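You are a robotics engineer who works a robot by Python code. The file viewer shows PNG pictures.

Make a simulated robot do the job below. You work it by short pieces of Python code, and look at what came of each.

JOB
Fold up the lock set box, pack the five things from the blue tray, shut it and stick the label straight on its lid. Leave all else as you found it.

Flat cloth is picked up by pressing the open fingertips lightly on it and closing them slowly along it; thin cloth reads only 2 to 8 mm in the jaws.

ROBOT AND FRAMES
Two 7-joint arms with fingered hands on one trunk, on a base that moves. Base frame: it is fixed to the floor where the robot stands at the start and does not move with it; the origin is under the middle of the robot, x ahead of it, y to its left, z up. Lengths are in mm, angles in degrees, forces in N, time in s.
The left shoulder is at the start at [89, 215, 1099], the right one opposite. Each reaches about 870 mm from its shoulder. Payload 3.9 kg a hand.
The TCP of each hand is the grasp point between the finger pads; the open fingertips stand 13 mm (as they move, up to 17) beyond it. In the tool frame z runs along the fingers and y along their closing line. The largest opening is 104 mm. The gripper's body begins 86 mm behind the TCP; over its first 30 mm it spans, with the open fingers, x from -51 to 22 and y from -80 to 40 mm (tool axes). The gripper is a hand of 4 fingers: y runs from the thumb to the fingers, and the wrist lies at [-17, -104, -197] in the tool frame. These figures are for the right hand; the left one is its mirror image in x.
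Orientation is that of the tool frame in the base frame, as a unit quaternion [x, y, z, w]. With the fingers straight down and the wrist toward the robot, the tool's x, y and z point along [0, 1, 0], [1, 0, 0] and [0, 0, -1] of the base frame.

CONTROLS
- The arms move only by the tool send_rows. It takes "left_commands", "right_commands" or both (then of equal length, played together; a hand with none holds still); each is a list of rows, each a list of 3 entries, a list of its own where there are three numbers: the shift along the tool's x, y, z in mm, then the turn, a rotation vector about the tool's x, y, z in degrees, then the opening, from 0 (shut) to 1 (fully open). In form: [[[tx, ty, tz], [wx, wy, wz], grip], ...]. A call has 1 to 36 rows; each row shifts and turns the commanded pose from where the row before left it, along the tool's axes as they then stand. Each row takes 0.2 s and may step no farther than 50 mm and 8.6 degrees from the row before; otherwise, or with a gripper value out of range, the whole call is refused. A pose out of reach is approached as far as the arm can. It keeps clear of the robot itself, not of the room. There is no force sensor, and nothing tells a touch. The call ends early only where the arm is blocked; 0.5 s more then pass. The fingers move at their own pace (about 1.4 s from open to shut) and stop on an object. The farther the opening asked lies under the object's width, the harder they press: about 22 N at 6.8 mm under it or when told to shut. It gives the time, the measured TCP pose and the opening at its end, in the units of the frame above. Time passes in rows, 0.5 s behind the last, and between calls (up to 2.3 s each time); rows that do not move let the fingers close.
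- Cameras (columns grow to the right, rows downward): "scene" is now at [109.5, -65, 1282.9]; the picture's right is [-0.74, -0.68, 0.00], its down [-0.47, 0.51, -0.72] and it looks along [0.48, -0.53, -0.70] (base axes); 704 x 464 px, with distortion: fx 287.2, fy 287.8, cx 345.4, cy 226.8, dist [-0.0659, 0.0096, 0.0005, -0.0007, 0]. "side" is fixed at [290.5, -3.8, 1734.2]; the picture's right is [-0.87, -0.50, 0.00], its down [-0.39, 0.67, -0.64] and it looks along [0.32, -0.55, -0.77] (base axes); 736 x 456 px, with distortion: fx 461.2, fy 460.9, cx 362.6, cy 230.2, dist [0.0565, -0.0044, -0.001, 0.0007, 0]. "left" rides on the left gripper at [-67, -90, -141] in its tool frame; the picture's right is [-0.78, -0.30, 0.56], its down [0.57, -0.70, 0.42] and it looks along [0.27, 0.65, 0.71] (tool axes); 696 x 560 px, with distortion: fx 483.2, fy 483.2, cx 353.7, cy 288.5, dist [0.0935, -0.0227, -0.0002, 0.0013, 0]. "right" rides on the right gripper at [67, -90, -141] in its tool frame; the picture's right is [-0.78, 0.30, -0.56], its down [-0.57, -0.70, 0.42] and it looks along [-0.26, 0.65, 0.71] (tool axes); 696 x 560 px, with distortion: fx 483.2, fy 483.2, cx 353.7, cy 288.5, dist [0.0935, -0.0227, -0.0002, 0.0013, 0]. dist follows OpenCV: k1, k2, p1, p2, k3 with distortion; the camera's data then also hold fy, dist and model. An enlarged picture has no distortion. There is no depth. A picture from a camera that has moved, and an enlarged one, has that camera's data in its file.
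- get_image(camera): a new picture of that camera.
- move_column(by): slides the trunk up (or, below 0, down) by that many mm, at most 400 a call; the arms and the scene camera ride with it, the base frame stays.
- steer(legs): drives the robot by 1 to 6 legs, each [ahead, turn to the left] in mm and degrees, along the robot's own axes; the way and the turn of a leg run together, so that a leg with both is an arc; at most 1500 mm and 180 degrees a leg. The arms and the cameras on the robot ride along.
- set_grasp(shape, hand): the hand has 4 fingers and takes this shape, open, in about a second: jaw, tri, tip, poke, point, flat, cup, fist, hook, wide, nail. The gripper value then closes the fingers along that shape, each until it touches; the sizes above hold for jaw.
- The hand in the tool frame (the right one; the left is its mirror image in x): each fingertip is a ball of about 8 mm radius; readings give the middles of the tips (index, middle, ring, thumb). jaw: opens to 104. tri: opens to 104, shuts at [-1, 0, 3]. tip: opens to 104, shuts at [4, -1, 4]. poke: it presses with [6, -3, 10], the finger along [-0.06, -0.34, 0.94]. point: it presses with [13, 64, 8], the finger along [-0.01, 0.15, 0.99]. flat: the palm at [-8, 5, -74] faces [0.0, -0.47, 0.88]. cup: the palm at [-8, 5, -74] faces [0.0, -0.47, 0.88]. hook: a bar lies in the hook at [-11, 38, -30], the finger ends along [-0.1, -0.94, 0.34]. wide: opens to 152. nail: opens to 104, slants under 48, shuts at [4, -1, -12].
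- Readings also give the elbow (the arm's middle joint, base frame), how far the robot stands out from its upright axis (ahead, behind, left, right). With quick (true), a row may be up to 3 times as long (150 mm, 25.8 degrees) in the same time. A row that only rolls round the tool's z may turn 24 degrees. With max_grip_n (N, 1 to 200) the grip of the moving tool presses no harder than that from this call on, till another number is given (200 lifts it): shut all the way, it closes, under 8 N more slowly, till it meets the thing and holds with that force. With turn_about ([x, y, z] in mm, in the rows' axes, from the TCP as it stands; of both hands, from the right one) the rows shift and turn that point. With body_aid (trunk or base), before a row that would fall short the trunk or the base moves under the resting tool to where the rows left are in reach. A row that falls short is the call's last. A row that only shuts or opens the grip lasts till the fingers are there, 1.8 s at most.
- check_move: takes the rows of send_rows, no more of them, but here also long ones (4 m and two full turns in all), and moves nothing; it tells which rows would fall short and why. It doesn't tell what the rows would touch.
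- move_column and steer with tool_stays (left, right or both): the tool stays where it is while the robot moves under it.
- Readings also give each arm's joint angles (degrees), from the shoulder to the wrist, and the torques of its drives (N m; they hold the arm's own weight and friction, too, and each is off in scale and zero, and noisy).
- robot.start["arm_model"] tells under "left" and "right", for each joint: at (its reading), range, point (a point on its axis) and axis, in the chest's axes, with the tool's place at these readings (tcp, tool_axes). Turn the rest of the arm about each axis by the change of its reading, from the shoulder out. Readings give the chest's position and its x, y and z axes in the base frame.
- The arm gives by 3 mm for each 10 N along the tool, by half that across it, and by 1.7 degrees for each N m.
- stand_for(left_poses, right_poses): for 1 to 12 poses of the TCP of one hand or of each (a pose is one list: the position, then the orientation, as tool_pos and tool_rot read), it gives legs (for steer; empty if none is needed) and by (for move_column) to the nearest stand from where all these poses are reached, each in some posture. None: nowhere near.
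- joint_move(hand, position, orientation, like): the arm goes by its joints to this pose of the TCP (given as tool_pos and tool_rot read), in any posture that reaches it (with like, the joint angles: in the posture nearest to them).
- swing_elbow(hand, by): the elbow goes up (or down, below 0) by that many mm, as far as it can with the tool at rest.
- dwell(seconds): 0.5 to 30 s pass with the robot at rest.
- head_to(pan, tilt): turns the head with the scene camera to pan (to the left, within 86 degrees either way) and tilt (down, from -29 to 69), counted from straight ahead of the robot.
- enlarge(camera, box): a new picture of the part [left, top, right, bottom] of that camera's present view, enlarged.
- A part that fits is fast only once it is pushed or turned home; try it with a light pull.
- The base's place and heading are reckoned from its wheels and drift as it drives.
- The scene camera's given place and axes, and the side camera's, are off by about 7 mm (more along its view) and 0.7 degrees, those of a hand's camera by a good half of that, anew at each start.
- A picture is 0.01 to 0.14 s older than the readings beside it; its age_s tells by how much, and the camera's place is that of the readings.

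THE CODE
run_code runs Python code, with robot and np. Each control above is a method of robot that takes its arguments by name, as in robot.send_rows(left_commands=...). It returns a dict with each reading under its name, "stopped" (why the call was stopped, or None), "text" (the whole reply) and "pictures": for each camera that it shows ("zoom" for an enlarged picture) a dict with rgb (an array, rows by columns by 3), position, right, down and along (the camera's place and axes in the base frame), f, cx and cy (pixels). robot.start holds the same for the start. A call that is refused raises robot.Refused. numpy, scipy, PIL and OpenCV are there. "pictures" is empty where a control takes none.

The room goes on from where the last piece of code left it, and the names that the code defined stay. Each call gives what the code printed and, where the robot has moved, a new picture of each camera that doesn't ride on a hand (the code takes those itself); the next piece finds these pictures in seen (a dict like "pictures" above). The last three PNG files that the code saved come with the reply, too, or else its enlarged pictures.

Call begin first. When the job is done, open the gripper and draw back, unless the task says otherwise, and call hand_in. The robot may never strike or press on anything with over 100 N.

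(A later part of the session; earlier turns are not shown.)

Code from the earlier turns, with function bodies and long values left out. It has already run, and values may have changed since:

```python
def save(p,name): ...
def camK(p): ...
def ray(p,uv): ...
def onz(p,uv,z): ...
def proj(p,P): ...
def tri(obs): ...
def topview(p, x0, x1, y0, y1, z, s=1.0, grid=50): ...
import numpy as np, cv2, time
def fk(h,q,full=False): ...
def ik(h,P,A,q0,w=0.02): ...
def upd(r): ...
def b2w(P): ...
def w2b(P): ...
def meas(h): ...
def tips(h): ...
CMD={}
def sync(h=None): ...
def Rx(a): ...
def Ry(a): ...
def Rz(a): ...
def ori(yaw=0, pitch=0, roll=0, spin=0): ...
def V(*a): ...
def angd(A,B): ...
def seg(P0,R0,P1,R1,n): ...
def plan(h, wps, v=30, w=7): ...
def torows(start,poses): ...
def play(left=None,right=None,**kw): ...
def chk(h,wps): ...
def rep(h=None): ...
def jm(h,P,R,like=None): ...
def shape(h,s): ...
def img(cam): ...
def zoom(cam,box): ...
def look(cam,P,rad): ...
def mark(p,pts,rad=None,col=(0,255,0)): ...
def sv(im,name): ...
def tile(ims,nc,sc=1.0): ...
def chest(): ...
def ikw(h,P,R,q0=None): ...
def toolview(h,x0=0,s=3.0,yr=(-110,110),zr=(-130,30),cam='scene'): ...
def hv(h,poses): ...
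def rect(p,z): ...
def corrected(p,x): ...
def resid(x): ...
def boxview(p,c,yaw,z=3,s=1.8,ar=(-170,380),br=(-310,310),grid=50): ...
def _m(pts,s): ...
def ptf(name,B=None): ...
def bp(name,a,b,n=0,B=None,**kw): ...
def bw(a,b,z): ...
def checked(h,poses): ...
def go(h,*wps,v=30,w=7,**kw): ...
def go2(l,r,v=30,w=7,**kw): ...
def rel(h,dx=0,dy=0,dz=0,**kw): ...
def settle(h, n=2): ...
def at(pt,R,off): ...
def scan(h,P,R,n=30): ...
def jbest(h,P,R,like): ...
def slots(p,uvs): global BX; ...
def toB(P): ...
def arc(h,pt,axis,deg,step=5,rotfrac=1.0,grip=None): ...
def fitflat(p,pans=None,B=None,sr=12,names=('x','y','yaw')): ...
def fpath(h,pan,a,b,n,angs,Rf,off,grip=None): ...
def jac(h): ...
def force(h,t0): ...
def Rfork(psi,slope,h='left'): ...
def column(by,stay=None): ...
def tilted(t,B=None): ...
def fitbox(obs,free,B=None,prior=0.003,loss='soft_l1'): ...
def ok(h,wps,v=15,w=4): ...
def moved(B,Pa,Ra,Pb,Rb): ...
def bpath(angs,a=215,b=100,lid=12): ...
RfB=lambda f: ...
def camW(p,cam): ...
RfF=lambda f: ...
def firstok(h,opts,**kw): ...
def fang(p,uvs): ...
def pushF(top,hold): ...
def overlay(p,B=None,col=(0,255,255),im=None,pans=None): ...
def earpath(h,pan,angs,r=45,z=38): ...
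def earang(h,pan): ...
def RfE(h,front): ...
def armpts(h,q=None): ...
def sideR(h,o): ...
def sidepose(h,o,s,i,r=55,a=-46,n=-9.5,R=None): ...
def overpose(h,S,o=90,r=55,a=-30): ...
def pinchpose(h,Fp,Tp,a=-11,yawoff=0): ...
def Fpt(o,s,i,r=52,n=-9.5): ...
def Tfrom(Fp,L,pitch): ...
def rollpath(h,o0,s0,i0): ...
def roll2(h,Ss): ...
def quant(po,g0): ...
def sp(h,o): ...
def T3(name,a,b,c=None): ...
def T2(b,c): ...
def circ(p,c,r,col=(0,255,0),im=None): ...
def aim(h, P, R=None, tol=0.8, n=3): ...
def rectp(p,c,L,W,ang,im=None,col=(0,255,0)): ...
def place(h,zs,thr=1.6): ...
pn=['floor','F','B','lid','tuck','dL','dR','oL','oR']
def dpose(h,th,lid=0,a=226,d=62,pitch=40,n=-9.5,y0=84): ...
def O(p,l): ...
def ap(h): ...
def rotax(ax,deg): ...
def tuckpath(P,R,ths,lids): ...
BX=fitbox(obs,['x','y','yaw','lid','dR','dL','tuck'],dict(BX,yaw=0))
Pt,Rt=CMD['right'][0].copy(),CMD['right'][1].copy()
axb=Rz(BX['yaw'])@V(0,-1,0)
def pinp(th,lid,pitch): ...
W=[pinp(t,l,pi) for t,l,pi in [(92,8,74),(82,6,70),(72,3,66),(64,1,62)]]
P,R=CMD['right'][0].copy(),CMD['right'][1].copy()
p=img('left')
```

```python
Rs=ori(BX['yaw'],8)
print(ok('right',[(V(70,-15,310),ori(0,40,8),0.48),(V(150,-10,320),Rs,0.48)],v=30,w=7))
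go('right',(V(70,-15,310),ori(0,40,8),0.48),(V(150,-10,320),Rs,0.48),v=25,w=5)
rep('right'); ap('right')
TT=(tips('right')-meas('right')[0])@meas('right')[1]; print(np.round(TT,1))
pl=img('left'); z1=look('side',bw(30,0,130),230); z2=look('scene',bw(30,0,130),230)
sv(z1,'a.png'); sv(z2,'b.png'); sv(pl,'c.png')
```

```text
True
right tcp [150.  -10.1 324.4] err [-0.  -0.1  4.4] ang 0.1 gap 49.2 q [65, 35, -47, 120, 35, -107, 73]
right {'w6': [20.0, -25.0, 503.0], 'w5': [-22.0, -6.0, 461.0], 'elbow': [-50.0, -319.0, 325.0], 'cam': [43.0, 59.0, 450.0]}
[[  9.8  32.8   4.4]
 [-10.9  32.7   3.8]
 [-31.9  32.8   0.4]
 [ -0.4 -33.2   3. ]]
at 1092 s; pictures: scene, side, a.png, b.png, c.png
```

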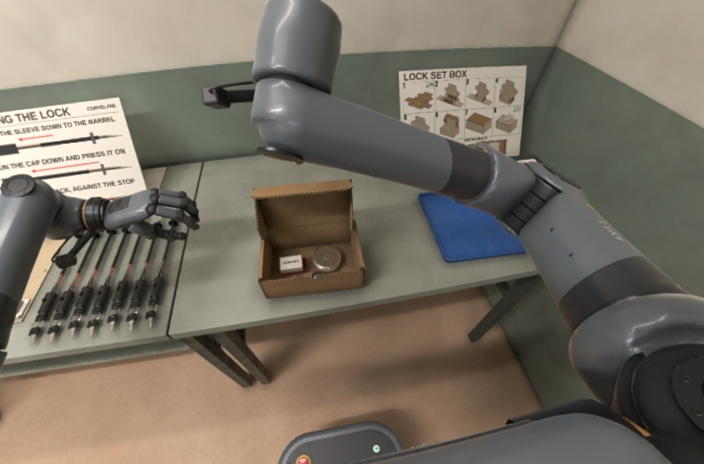

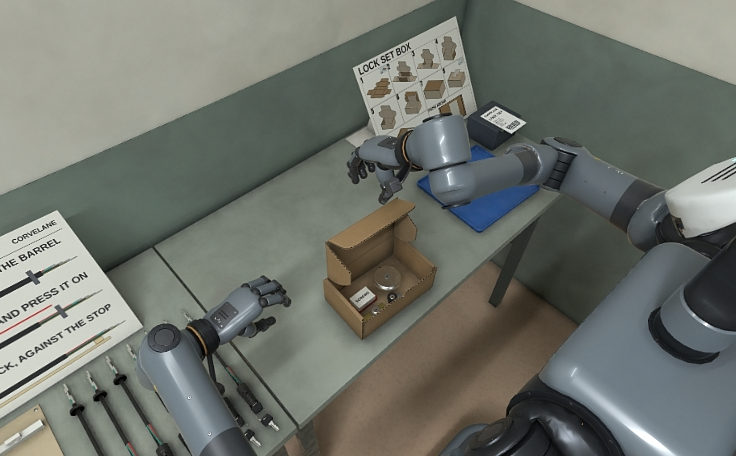

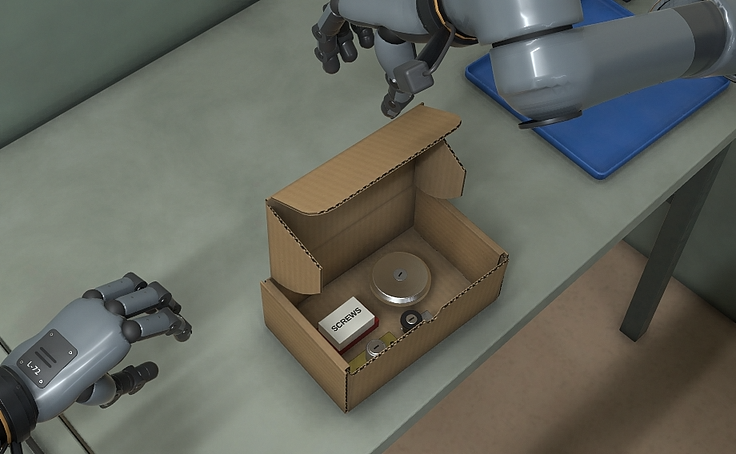

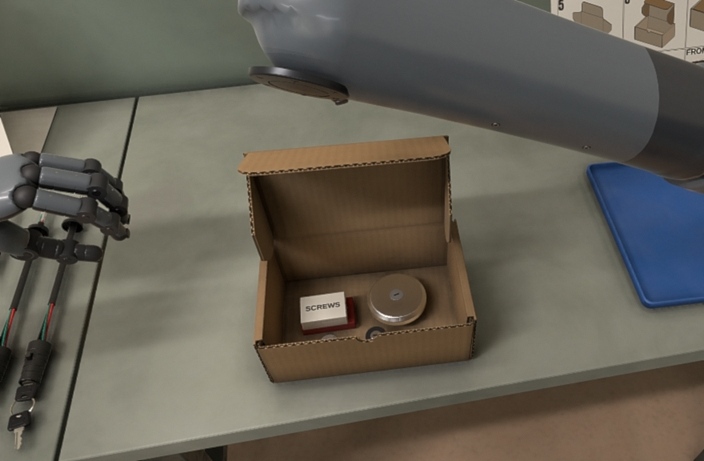

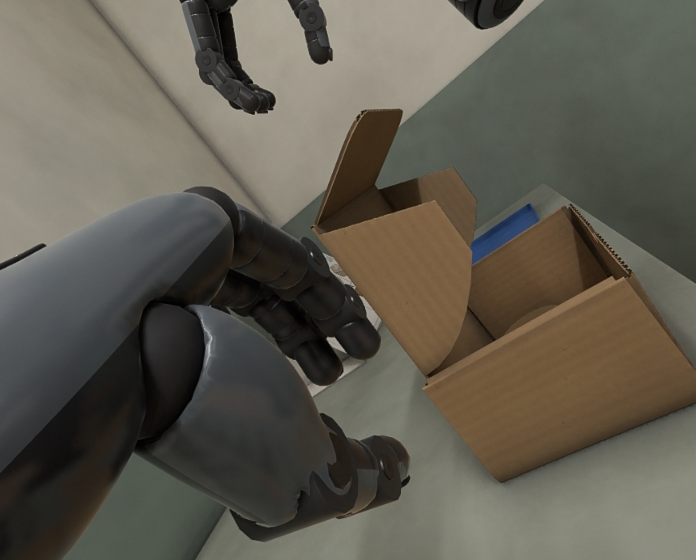

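```python
obs=O(z1,[(346,413,'floor',-67,109),(498,296,'floor',-67,-109),(265,324,'floor',67,109),(508,256,'F',-150,-106),(348,371,'F',-150,106),(422,103,'lid',280,-98),(268,200,'lid',280,98),(465,169,'dR',247,-172),(463,196,'dR',207,-172),(321,266,'dL',247,172),(321,291,'dL',207,172)])+\
O(z2,[(271,381,'floor',-67,109),(471,358,'floor',-67,-109),(475,318,'F',-150,-106),(255,343,'F',-150,106),(447,136,'lid',280,-98),(244,153,'lid',280,98),(253,233,'dL',247,172),(261,260,'dL',207,172),(450,212,'dR',247,-172),(448,241,'dR',207,-172)])+\
O(pl,[(501,482,'floor',67,109),(316,228,'lid',280,98),(435,201,'dL',247,172),(471,249,'dL',207,172),(455,168,'dR',247,-172),(476,201,'dR',207,-172),(572,206,'F',-150,-106),(632,274,'F',-150,106),(362,111,'tuck',358,73),(400,109,'tuck',358,-73),(376,186,'lid',280,-98)])
BX=fitbox(obs,['x','y','yaw','lid','dR','dL','tuck','F'],dict(BX,tuck=62))
TH=TT[3].copy(); FG=V(0,32.8,4.2)
def wedge(L,th,dt=42,pmin=4,nf=-9.5,nt=-9.5,b=5):
    B2=dict(BX,lid=L,tuck=th)
    pt=bp('tuck',280+dt,b,nt,B=B2)
    o=bp('lid',280,b,nf,B=B2); nrm=bp('lid',280,b,nf-1,B=B2)-o
    def gap(pi):
        R=ori(BX['yaw'],pi); return (pt+R@(FG-V(0,TH[1],TH[2]))-o)@nrm
    pis=np.arange(pmin,45,0.1); gs=np.array([gap(x) for x in pis])
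    pi=pmin if gs[0]>=0 else pis[np.argmax(gs>=0)]
    R=ori(BX['yaw'],pi)
    return (at(pt,R,TH),R,None),pi,gap(pi)
LA=[(0,60),(6,63),(12,66),(18,69),(24,72),(30,75),(36,78),(41,81),(46,85)]
for L,th in LA+[(48,97),(49,110),(56,110),(63,108)]:
    w,pi,gp=wedge(L,th); print(L,th,np.round(toB(w[0]),1),round(pi,1),round(gp,1))
print(ok('right',[wedge(L,th)[0] for L,th in LA+[(48,97),(49,110),(56,110),(63,108)]]+[(bw(-70,5,96),ori(BX['yaw'],15),None)],v=15,w=4))
```

```text
{'x': 109.7, 'y': -7.9, 'yaw': -2.8, 'lid': 1.1, 'dR': 95.5, 'dL': 94.5, 'tuck': 60.1, 'F': 88.7} res [1.1 2.9 1.9 3.  2.1 1.1 3.2 2.2 4.  1.9 1.3 3.3 1.5 4.2 4.8 1.6 1.2 2.1 3.3 3.5 2.6 1.2 2.9 0.5 2.4 2.6 0.6 5.2 4.  1.4 0.5 2.7]
0 60 [ 68.3   5.4 249. ] 4 24.8
6 63 [ 50.5   5.4 243. ] 4 23.3
12 66 [ 33.8   5.4 235. ] 4 21.2
18 69 [ 18.3   5.4 225.1] 4 18.4
24 72 [  4.3   5.4 213.6] 4 15.1
30 75 [ -8.1   5.4 200.7] 4 11.2
36 78 [-18.7   5.4 186.6] 4 6.7
41 81 [-26.    5.4 173.7] 4 2.5
46 85 [-31.9   5.4 161.4] 7.0 0.0
48 97 [-29.6   5.4 152.1] 11.6 0.1
49 110 [-23.3   5.4 144. ] 12.4 0.1
56 110 [-29.8   5.4 132.6] 19.4 0.1
63 108 [-36.4   5.4 121.1] 26.6 0.0
True
at 1092 s; pictures: scene, side
```

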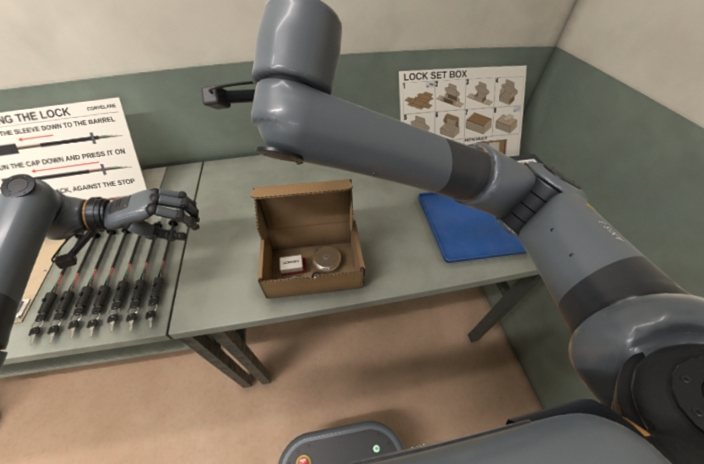

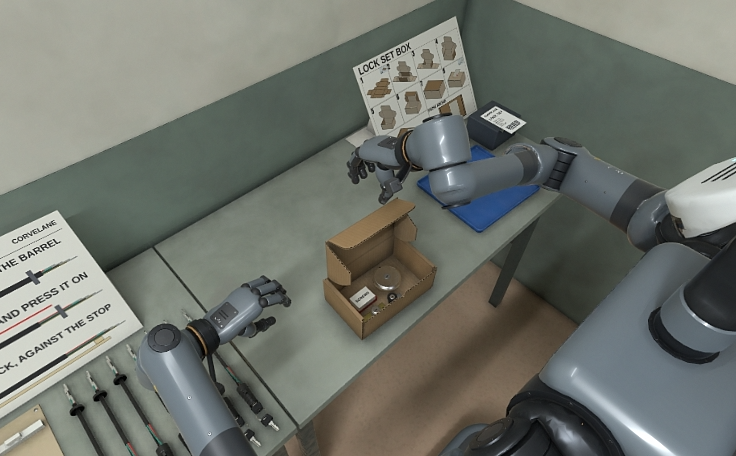

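```python
OFF=V(0,0,-2)
def wp(L,th,**k):
    w=wedge(L,th,**k)[0]; return (w[0]+OFF,w[1],None)
w=wp(0,60); go('right',(w[0]+V(0,0,15),w[1],None),v=20)
go('right',*[wp(L,th) for L,th in LA[:5]+[(27,73.5)]],v=7,w=3)
rep('right')
B2=dict(BX,lid=27,tuck=73.5)
pl=img('left'); sv(overlay(pl,B2,pans=pn),'a.png')
z2=look('scene',bw(0,0,110),170); sv(z2,'b.png')
```

```text
right tcp [108.9  -2.2 209.2] err [1.1 0.2 3.8] ang 0.2 gap 50.6 q [54, 35, -58, 125, 26, -104, 82]
at 1097 s; pictures: scene, side, a.png, b.png
```

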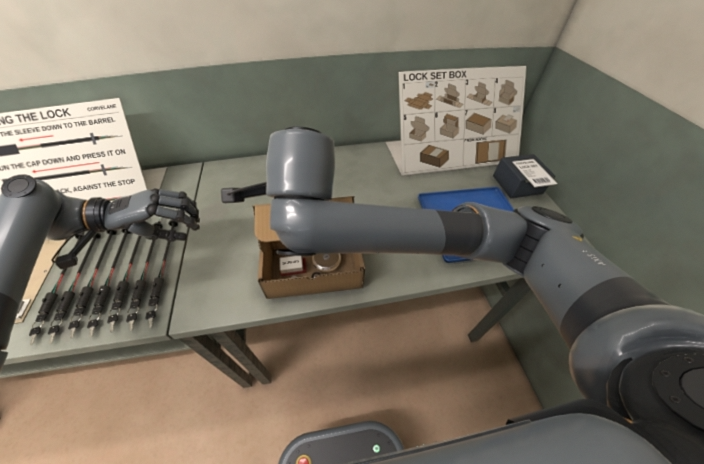

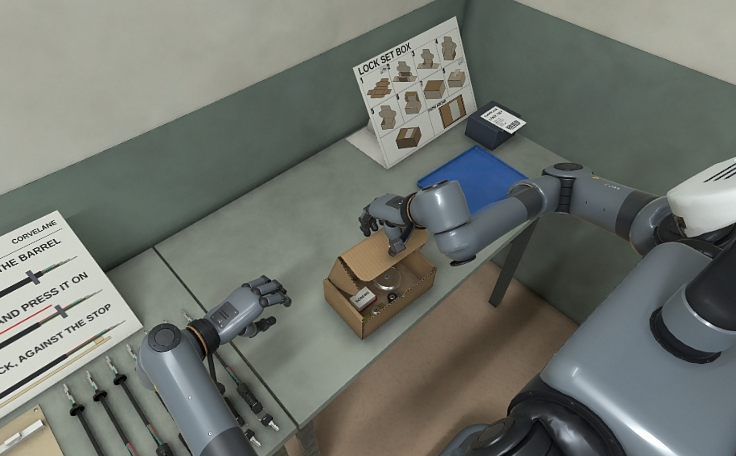

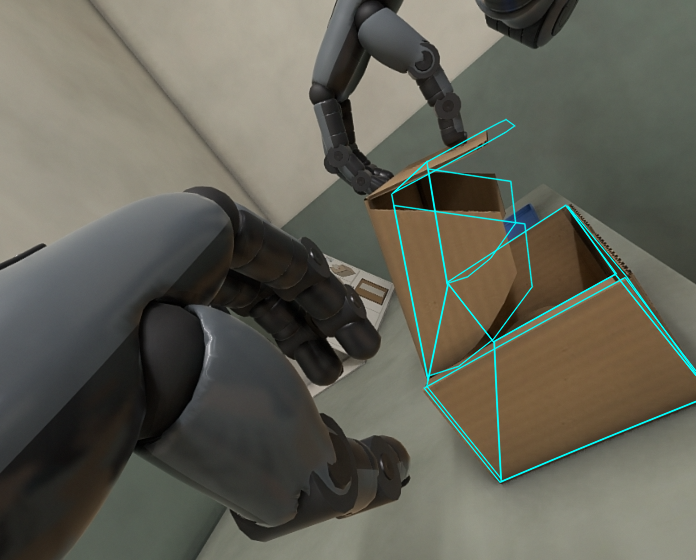

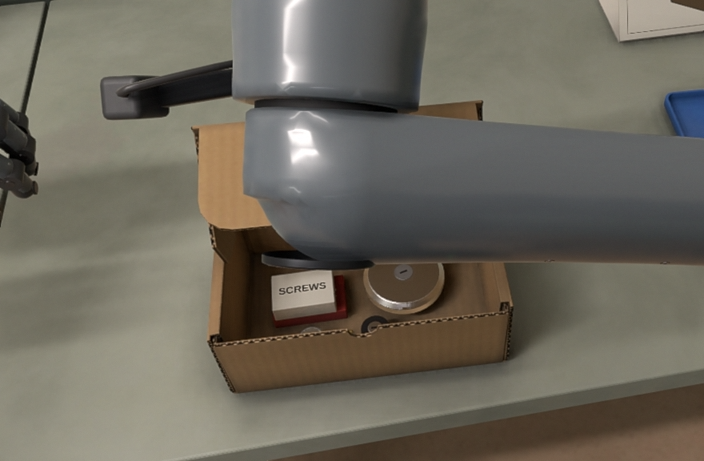

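```python
print(np.round([toB(t) for t in tips('right')],1))
obs=O(pl,[(367,201,'lid',280,98),(500,212,'dL',247,172),(517,270,'dL',207,172),(497,178,'dR',247,-172)])
B3=fitbox(obs,['lid'],dict(BX,lid=19))
a=zoom('left',[330,100,560,300]); b=look('side',bw(50,98,90),50); c=look('side',bw(50,-98,90),50); d=look('scene',bw(50,98,90),50)
sv(a,'a.png'); sv(tile([b,c],2),'b.png'); sv(d,'c.png')
```

```text
[[ 31.9  15.4 207. ]
 [ 31.8  -5.3 207.5]
 [ 31.7 -26.3 210.9]
 [-34.9   5.9 204.1]]
{'lid': 20.0} res [0.6 1.1 3.3 3.7]
at 1097 s; pictures: a.png, b.png, c.png
```

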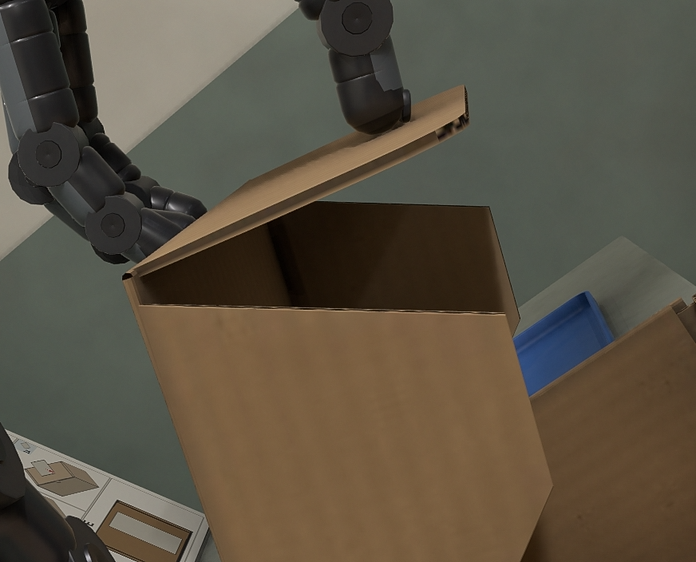

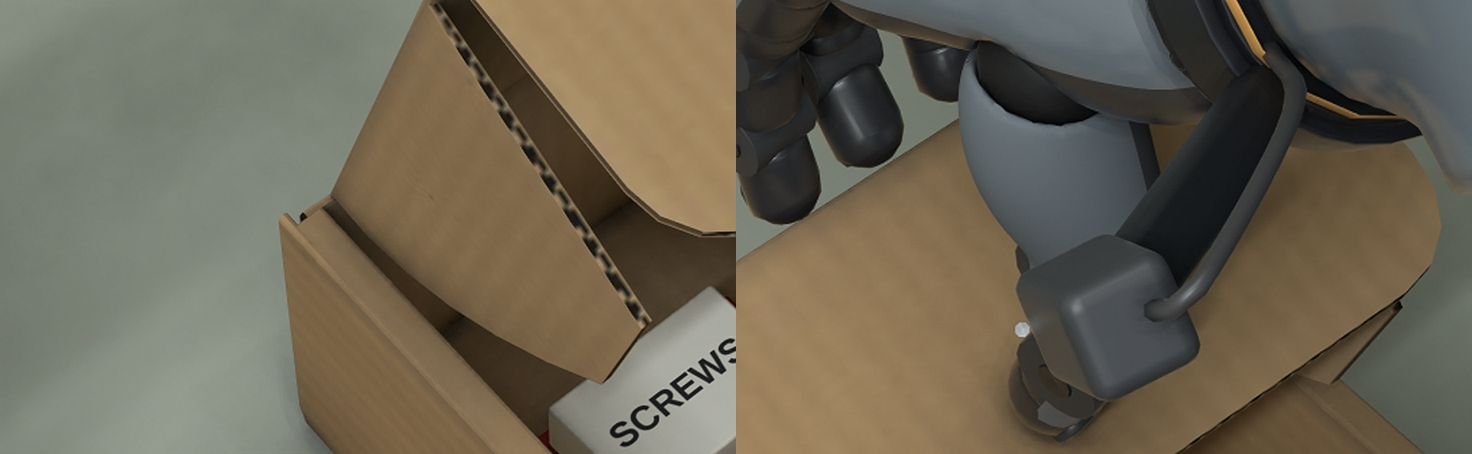

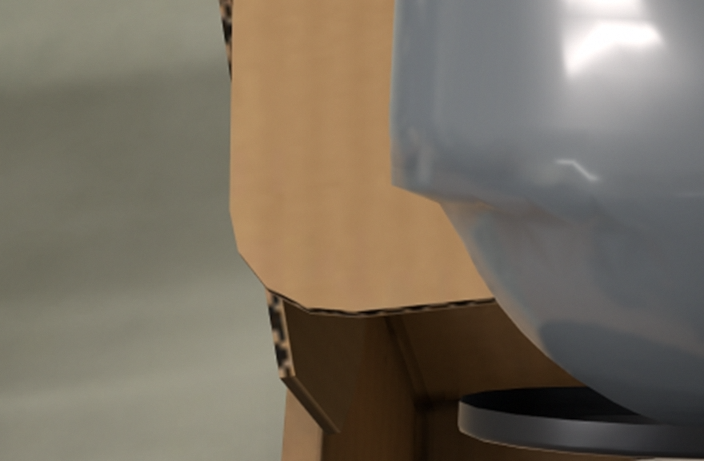

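```python
def wedge2(L,th,pi,b=5):
    B2=dict(BX,lid=L,tuck=th); R=ori(BX['yaw'],pi)
    o=bp('lid',280,b,-9.5,B=B2); nrm=bp('lid',280,b,-10.5,B=B2)-o; s=bp('lid',279,b,-9.5,B=B2)-o
    f=lambda dt: bp('tuck',280+dt,b,-9.5,B=B2)+R@(FG-V(0,TH[1],TH[2]))-o
    g0,g1=f(0)@nrm,f(1)@nrm; dt=-g0/(g1-g0)
    pt=bp('tuck',280+dt,b,-9.5,B=B2)
    return (at(pt,R,TH)+OFF,R,None),dt,f(dt)@s
LB=[(22,80,1),(26,80,0),(31,80,0),(36,81,0),(41,83,1),(46,85,4)]
for x in LB:
    w,dt,sf=wedge2(*x); print(x,np.round(toB(w[0]),1),round(dt,1),round(sf,1))
go('right',*[wedge2(*x)[0] for x in LB[:4]],v=7,w=3)
rep('right')
B2=dict(BX,lid=36,tuck=81)
pl=img('left'); sv(overlay(pl,B2,pans=pn),'a.png')
b=look('side',bw(20,0,100),150); sv(b,'b.png')
```

```text
(22, 80, 1) [ -3.5   5.4 204.6] 54.2 6.0
(26, 80, 0) [ -9.1   5.4 197.2] 51.7 11.7
(31, 80, 0) [-15.8   5.4 188.3] 48.8 17.2
(36, 81, 0) [-20.8   5.4 178.6] 45.2 23.3
(41, 83, 1) [-25.1   5.4 168.7] 41.8 28.8
(46, 85, 4) [-29.8   5.4 159.2] 39.7 32.1
right tcp [ 90.9  -1.2 182.1] err [1.7 0.3 3.5] ang 0.4 gap 48.5 q [51, 34, -59, 126, 26, -105, 83]
at 1099 s; pictures: scene, side, a.png, b.png
```

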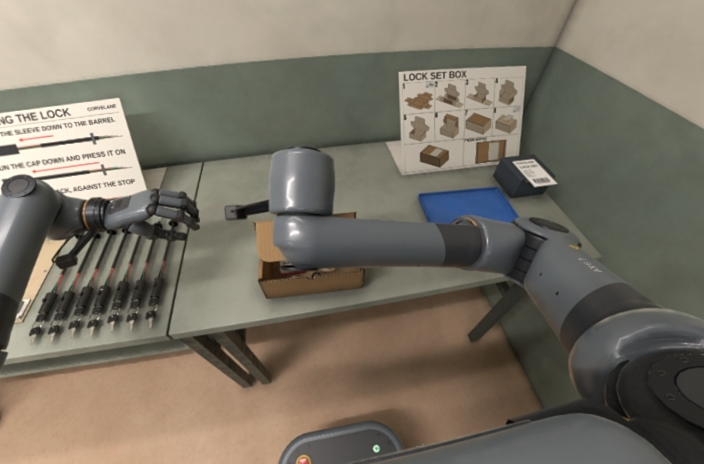

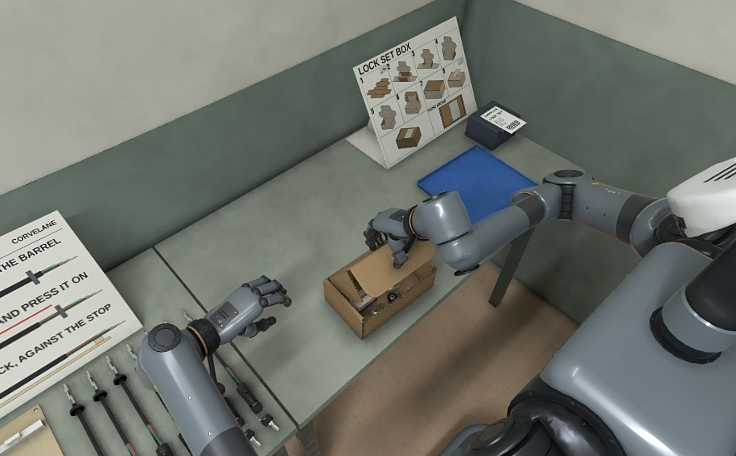

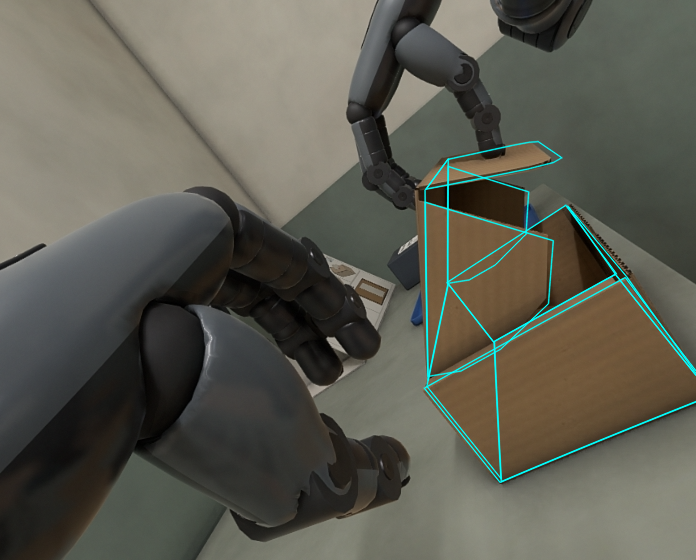

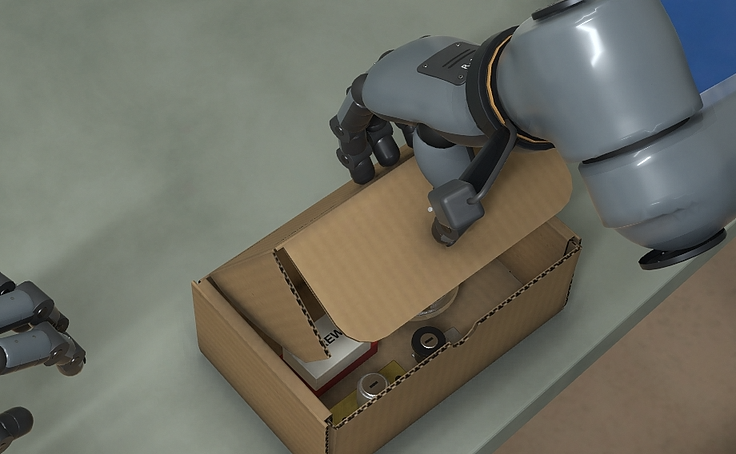

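```python
LC=[(41,82,1),(45,85,4),(47,89,7),(48,93,10)]
for x in LC:
    w,dt,sf=wedge2(*x); print(x,np.round(toB(w[0]),1),round(dt,1),round(sf,1))
go('right',*[wedge2(*x)[0] for x in LC],v=7,w=3)
rep('right')
B2=dict(BX,lid=48,tuck=93)
pl=zoom('left',[410,110,690,335]); sv(pl,'a.png')
b=look('side',bw(-10,0,100),150); sv(b,'b.png'); sv(overlay(b,B2,pans=pn),'c.png')
```

```text
(41, 82, 1) [-25.6   5.4 169.3] 42.0 28.1
(45, 85, 4) [-29.1   5.4 161. ] 40.5 31.2
(47, 89, 7) [-30.4   5.4 155.7] 40.5 33.1
(48, 93, 10) [-30.8   5.4 152.1] 41.3 34.3
right tcp [ 79.5   0.8 156.6] err [0.3 1.8 4.5] ang 0.5 gap 47.3 q [49, 37, -69, 129, 11, -101, 88]
at 1100 s; pictures: scene, side, a.png, b.png, c.png
```

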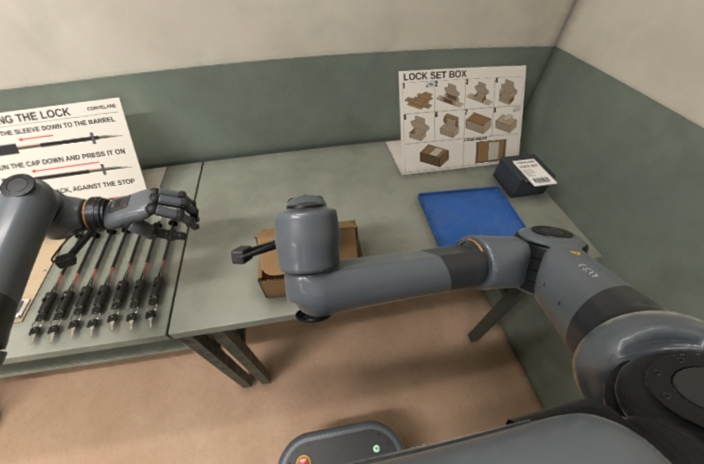

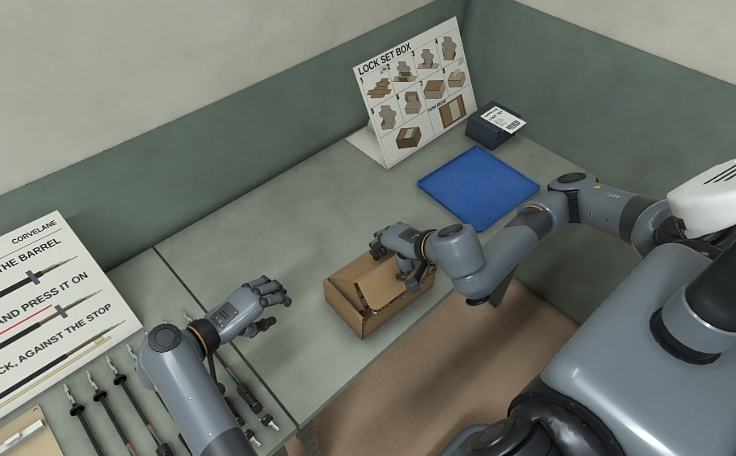

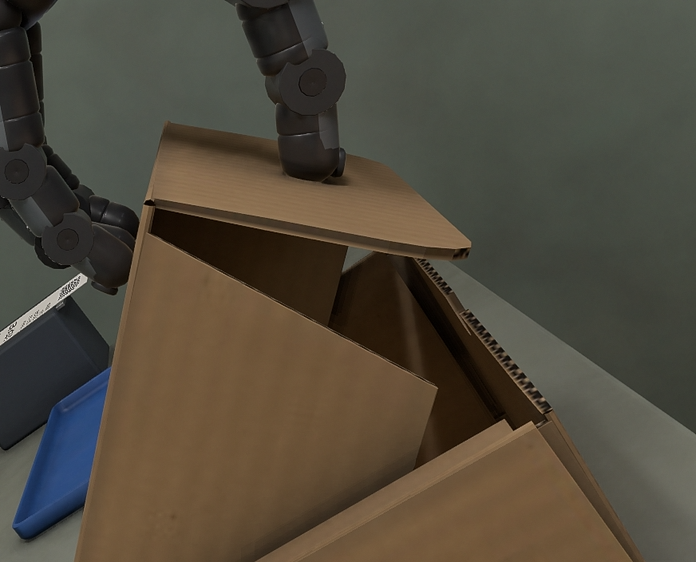

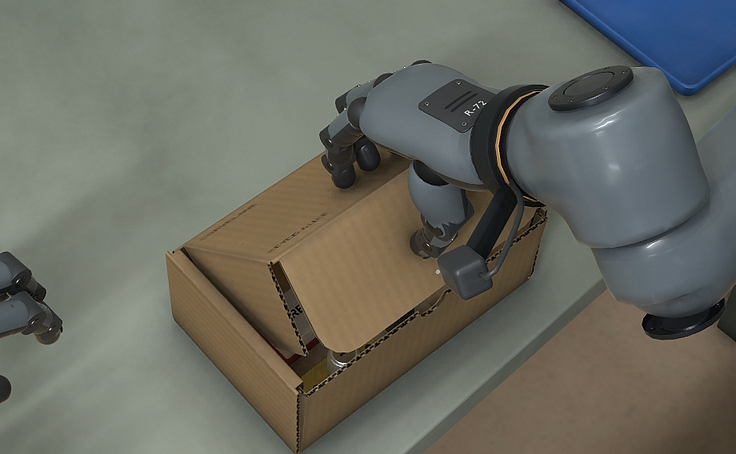

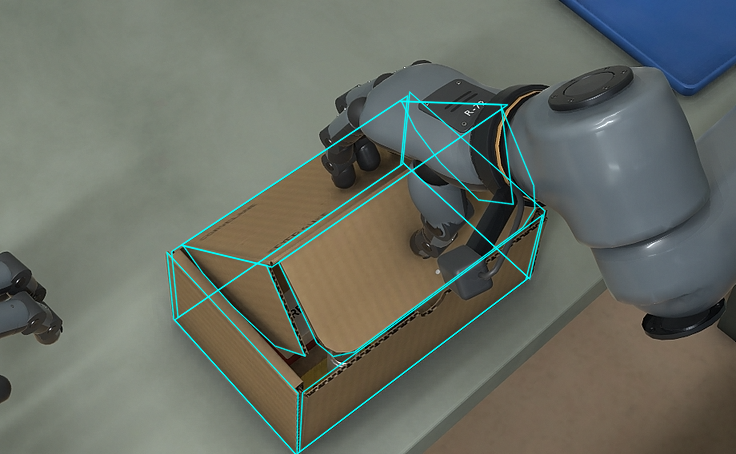

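```python
obs=O(pl,[(148,203,'lid',280,98),(168,124,'lid',280,-98),(437,389,'dL',247,172),(468,252,'tuck',358,73),(551,411,'F',-150,106)])+O(b,[(270,262,'lid',280,98),(306,356,'dL',247,172),(303,393,'F',-150,106),(352,350,'tuck',358,73),(545,209,'F',-150,-106),(168,254,'B',150,106)])
B3=fitbox(obs,['lid','tuck','F','x','B'],dict(BX,lid=47,tuck=90))
sv(overlay(pl,B3,pans=pn),'a.png')
for nm,P in [('hinge',bp('B',150,0,0,B=B3)),('crease',bp('lid',280,0,0,B=B3)),('tip',bp('tuck',358,0,0,B=B3)),('Ftop',bp('F',-150,0,0,B=B3))]: print(nm,np.round(toB(P),1))
tp=tips('right'); print(np.round([toB(t) for t in tp],1))
def dist(pan,a,P,B): 
    o=bp(pan,a,0,0,B=B); n=bp(pan,a,0,-1,B=B)-o; s=bp(pan,a+1,0,0,B=B)-o; return round((P-o)@n,1),round((P-o)@s,1)
print('finger',[dist('lid',280,t,B3) for t in tp[:3]],'thumb',dist('tuck',280,tp[3],B3))
```

```text
{'lid': 44.7, 'tuck': 93.3, 'F': 87.1, 'x': 110.4, 'B': 91.3} res [0.8 0.3 1.1 1.6 1.2 0.6 2.  0.8 2.2 5.  3. ]
hinge [65.8  0.  84.5]
crease [-27.7   0.  174.8]
tip [-78.6   0.  115.6]
Ftop [-70.5   0.   84.4]
[[ -0.3  17.1 158. ]
 [  0.7  -3.5 157.8]
 [ -2.1 -24.7 161. ]
 [-63.6   6.6 147.9]]
finger [(np.float64(7.0), np.float64(-31.4)), (np.float64(7.5), np.float64(-32.3)), (np.float64(7.9), np.float64(-27.9))] thumb (np.float64(9.7), np.float64(43.8))
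at 1100 s; pictures: a.png
```

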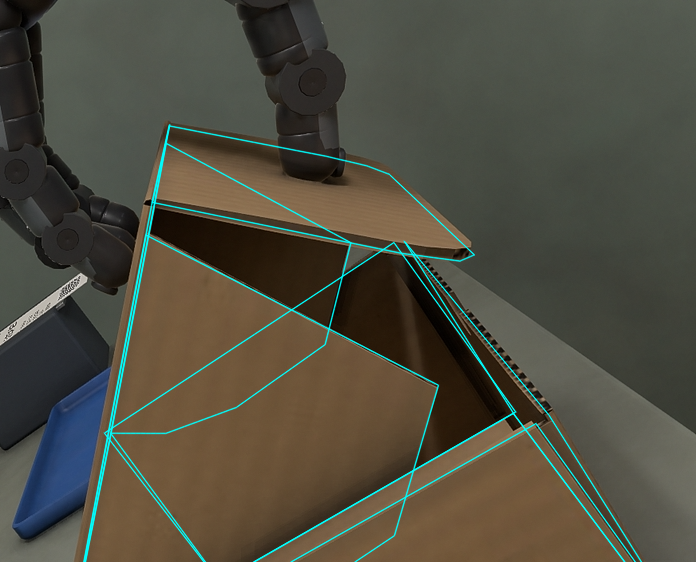

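```python
def lidpush(L,sf,pi,b=5):
    R=ori(BX['yaw'],pi)
    pt=bp('lid',280-sf,b,-9.5,B=dict(BX,lid=L))
    return (at(pt,R,FG)+OFF,R,None)
LD=[(49,99,11.5),(50.5,105,13),(53,108.5,16),(57,108.5,20),(61,108.5,24),(64.5,107,27)]
W=[wedge2(*x)[0] for x in LD]+[lidpush(68,36,24),lidpush(71,29,20),lidpush(74,27,17)]
for x in LD:
    w,dt,sf=wedge2(*x); print(x,np.round(toB(w[0]),1),round(dt,1),round(sf,1))
for w in W[5:]: print(np.round(toB(w[0]),1),'thumb',np.round(toB(w[0]+w[1]@TH),1))
go('right',*W,v=20,w=6)
rep('right')
B2=dict(BX,lid=72,tuck=101)
pl=zoom('left',[410,110,690,335]); sv(pl,'a.png')
b=look('side',bw(-10,0,100),150); sv(b,'b.png')
```

```text
(49, 99, 11.5) [-29.    5.4 147.5] 41.2 38.2
(50.5, 105, 13) [-27.3   5.4 142.1] 41.1 42.6
(53, 108.5, 16) [-28.    5.4 136.3] 41.6 44.9
(57, 108.5, 20) [-31.5   5.4 129.6] 41.6 44.9
(61, 108.5, 24) [-34.5   5.4 122.6] 41.6 44.9
(64.5, 107, 27) [-37.6   5.4 116.9] 41.2 44.1
[-37.6   5.4 116.9] thumb [-65.8   5.   99.2]
[-48.3   5.  117. ] thumb [-77.4   4.6 100.8]
[-57.7   5.  117.1] thumb [-87.8   4.6 102.9]
[-62.    5.  114.4] thumb [-92.9   4.6 101.9]
right tcp [ 53.9   0.5 130.3] err [ 5.9  0.4 15.8] ang 2.6 gap 51.9 q [45, 37, -80, 130, -8, -101, 94]
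at 1103 s; pictures: scene, side, a.png, b.png
```

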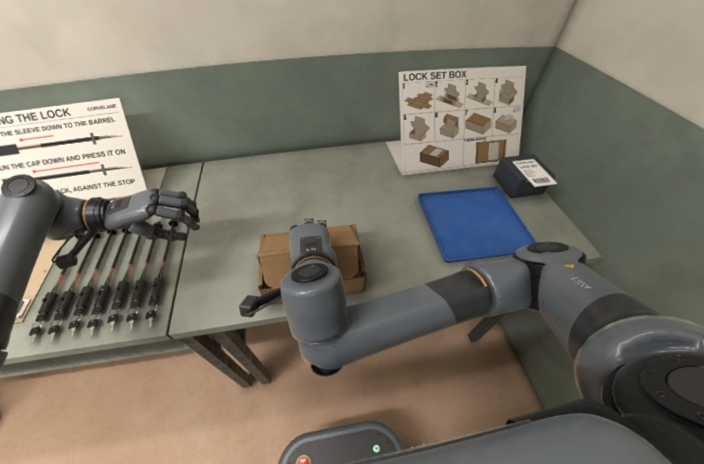

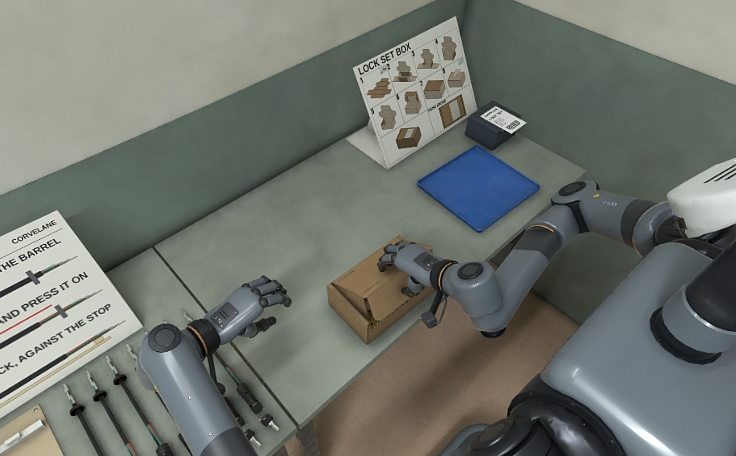

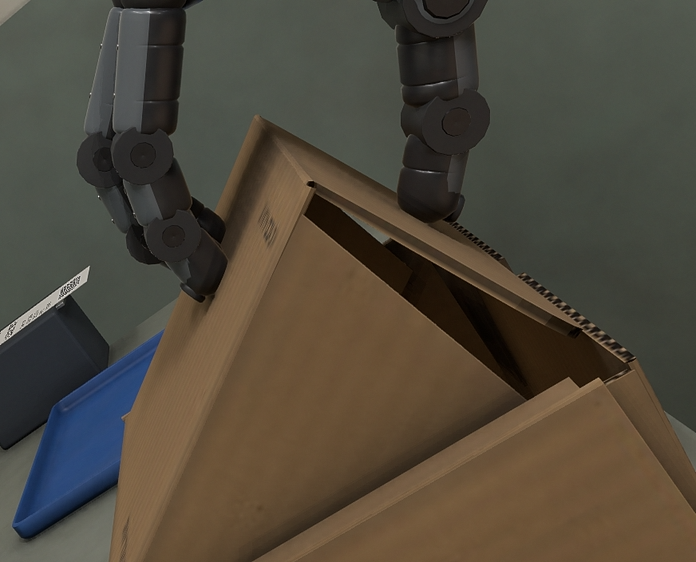

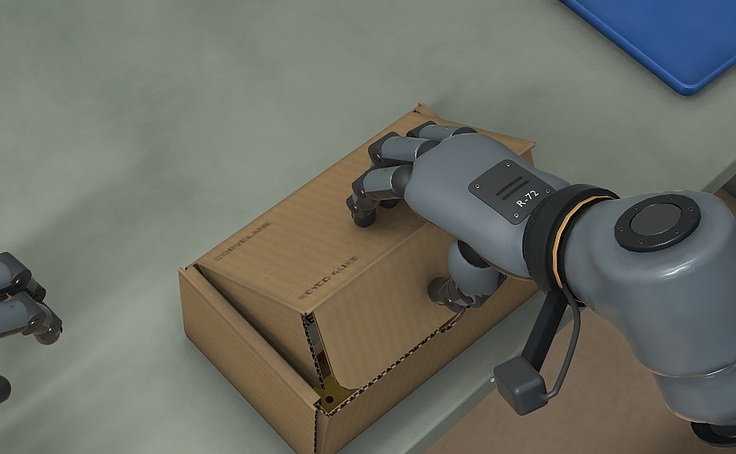

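```python
print(np.round([toB(t) for t in tips('right')],1))
pr=img('right'); pf=img('left')
s2=look('scene',bw(-10,0,80),150)
obs=O(pl,[(311,183,'lid',280,98),(260,117,'lid',280,-98),(577,335,'tuck',358,73),(634,362,'F',-150,106)])+O(b,[(305,316,'lid',280,98),(535,143,'lid',280,-98),(322,413,'F',-150,106),(181,270,'B',150,106),(421,104,'B',150,-106),(184,337,'floor',67,109)])
B3=fitbox(obs,['lid','tuck','F','x','y','yaw','B'],dict(BX,lid=62,tuck=105))
sv(pr,'a.png'); sv(overlay(pf,B3,pans=pn),'b.png'); sv(s2,'c.png')
```

```text
[[-20.   16.  139.5]
 [-19.   -5.5 139.2]
 [-21.5 -27.1 141. ]
 [-82.6   5.6 118.1]]
{'lid': 55.1, 'tuck': 102.2, 'F': 85.3, 'x': 96.1, 'y': -6.7, 'yaw': -1.7, 'B': 91.5} res [0.8 0.5 0.6 1.2 2.  1.4 1.8 2.7 3.6 1.4]
at 1103 s; pictures: a.png, b.png, c.png
```

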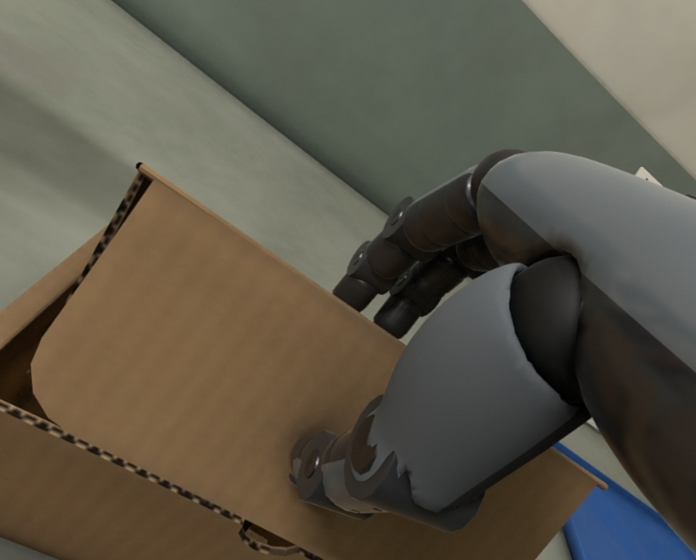

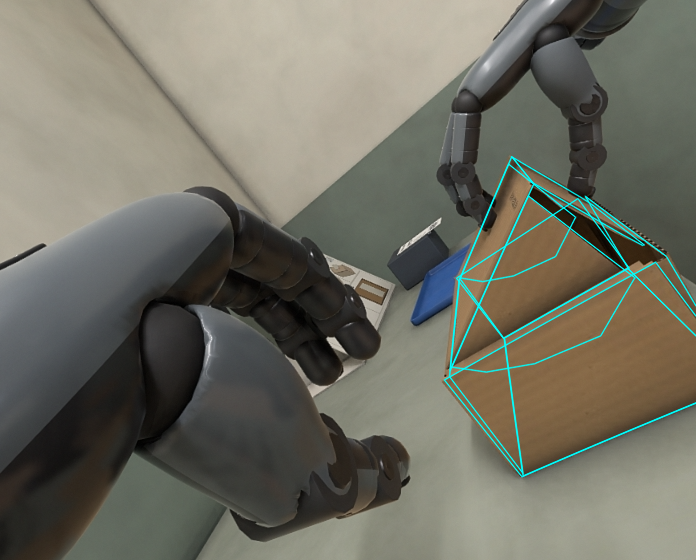

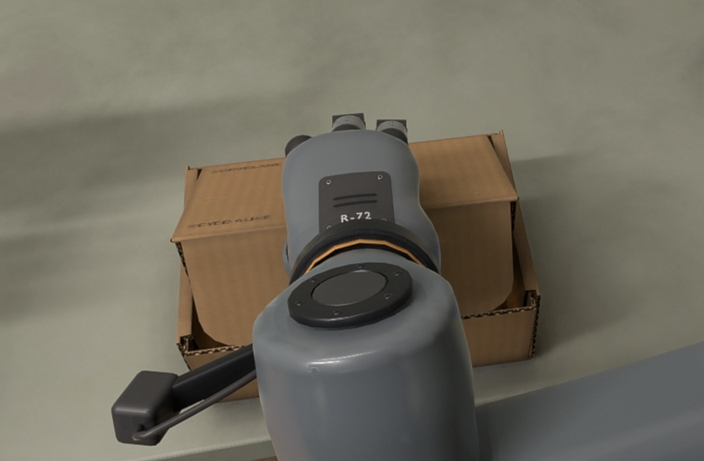

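```python
a=zoom('right',[0,370,330,560]); sv(a,'a.png')
c=zoom('left',[590,195,680,275]); sv(c,'b.png')
d=look('side',bp('F',-150,70,0,B=B3),45); e=look('scene',bp('F',-150,-80,0,B=B3),45); sv(tile([d,e],2) if d['rgb'].shape==e['rgb'].shape else d,'c.png')
for nm,P in [('hinge',bp('B',150,0,0,B=B3)),('crease',bp('lid',280,0,0,B=B3)),('tip',bp('tuck',358,0,0,B=B3)),('Ftop',bp('F',-150,0,0,B=B3))]: print(nm,np.round(P,1))
```

```text
hinge [160.9  -8.6  84.5]
crease [ 52.4  -5.4 156. ]
tip [24.2 -4.6 83.3]
Ftop [22.3 -4.5 84.2]
at 1103 s; pictures: a.png, b.png, c.png
```

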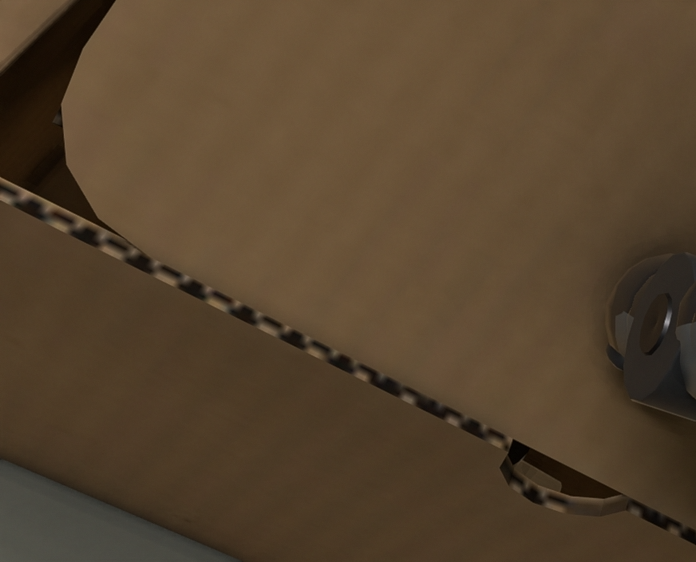

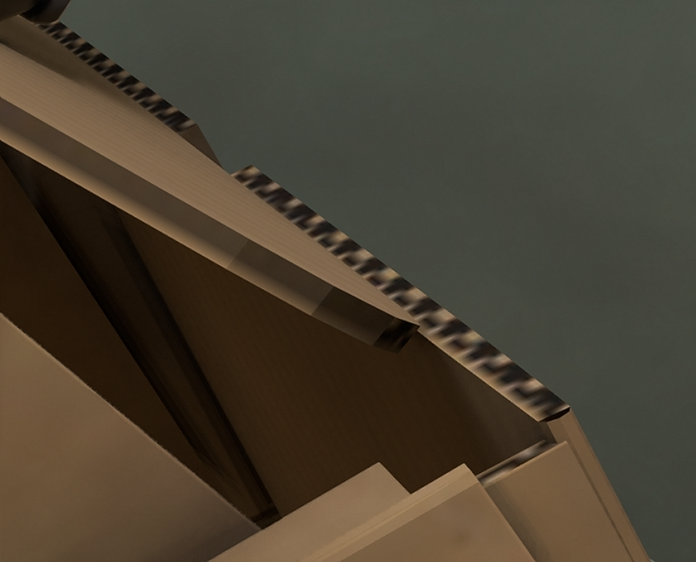

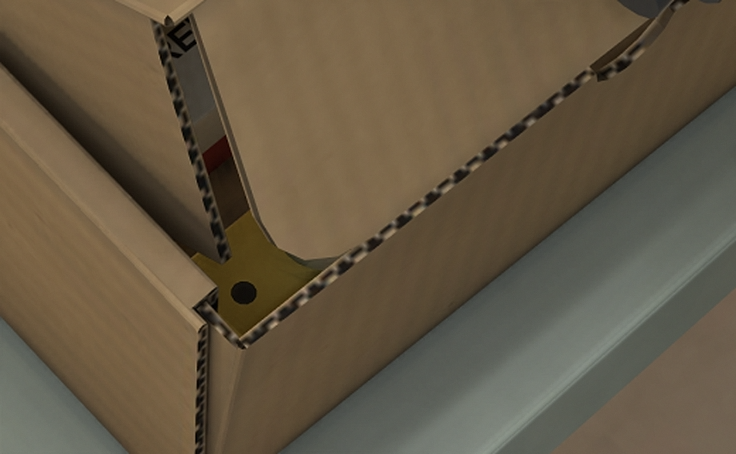

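```python
BX.update(x=96.1,y=-6.7,yaw=-1.7,B=91,F=86)
Pm,Rm=meas('right')[:2]
W=[(Pm+V(0,0,-3),ori(BX['yaw'],18),None)]+[wedge2(*x)[0] for x in [(52.5,103,16),(51.5,107,15),(51.5,109,15)]]
for w in W: print(np.round(w[0],1))
go('right',*W,v=12,w=6)
rep('right')
pl=zoom('left',[410,110,690,335]); sv(pl,'a.png')
b=look('side',bw(-10,0,100),150); sv(b,'b.png')
```

```text
[ 53.9   0.5 127.3]
[ 63.3  -0.3 138. ]
[ 66.7  -0.4 137.9]
[ 67.9  -0.5 137. ]
right tcp [ 70.5  -1.1 140.7] err [ 2.6 -0.7  3.7] ang 0.4 gap 46.8 q [47, 38, -75, 130, 1, -99, 91]
at 1104 s; pictures: scene, side, a.png, b.png
```

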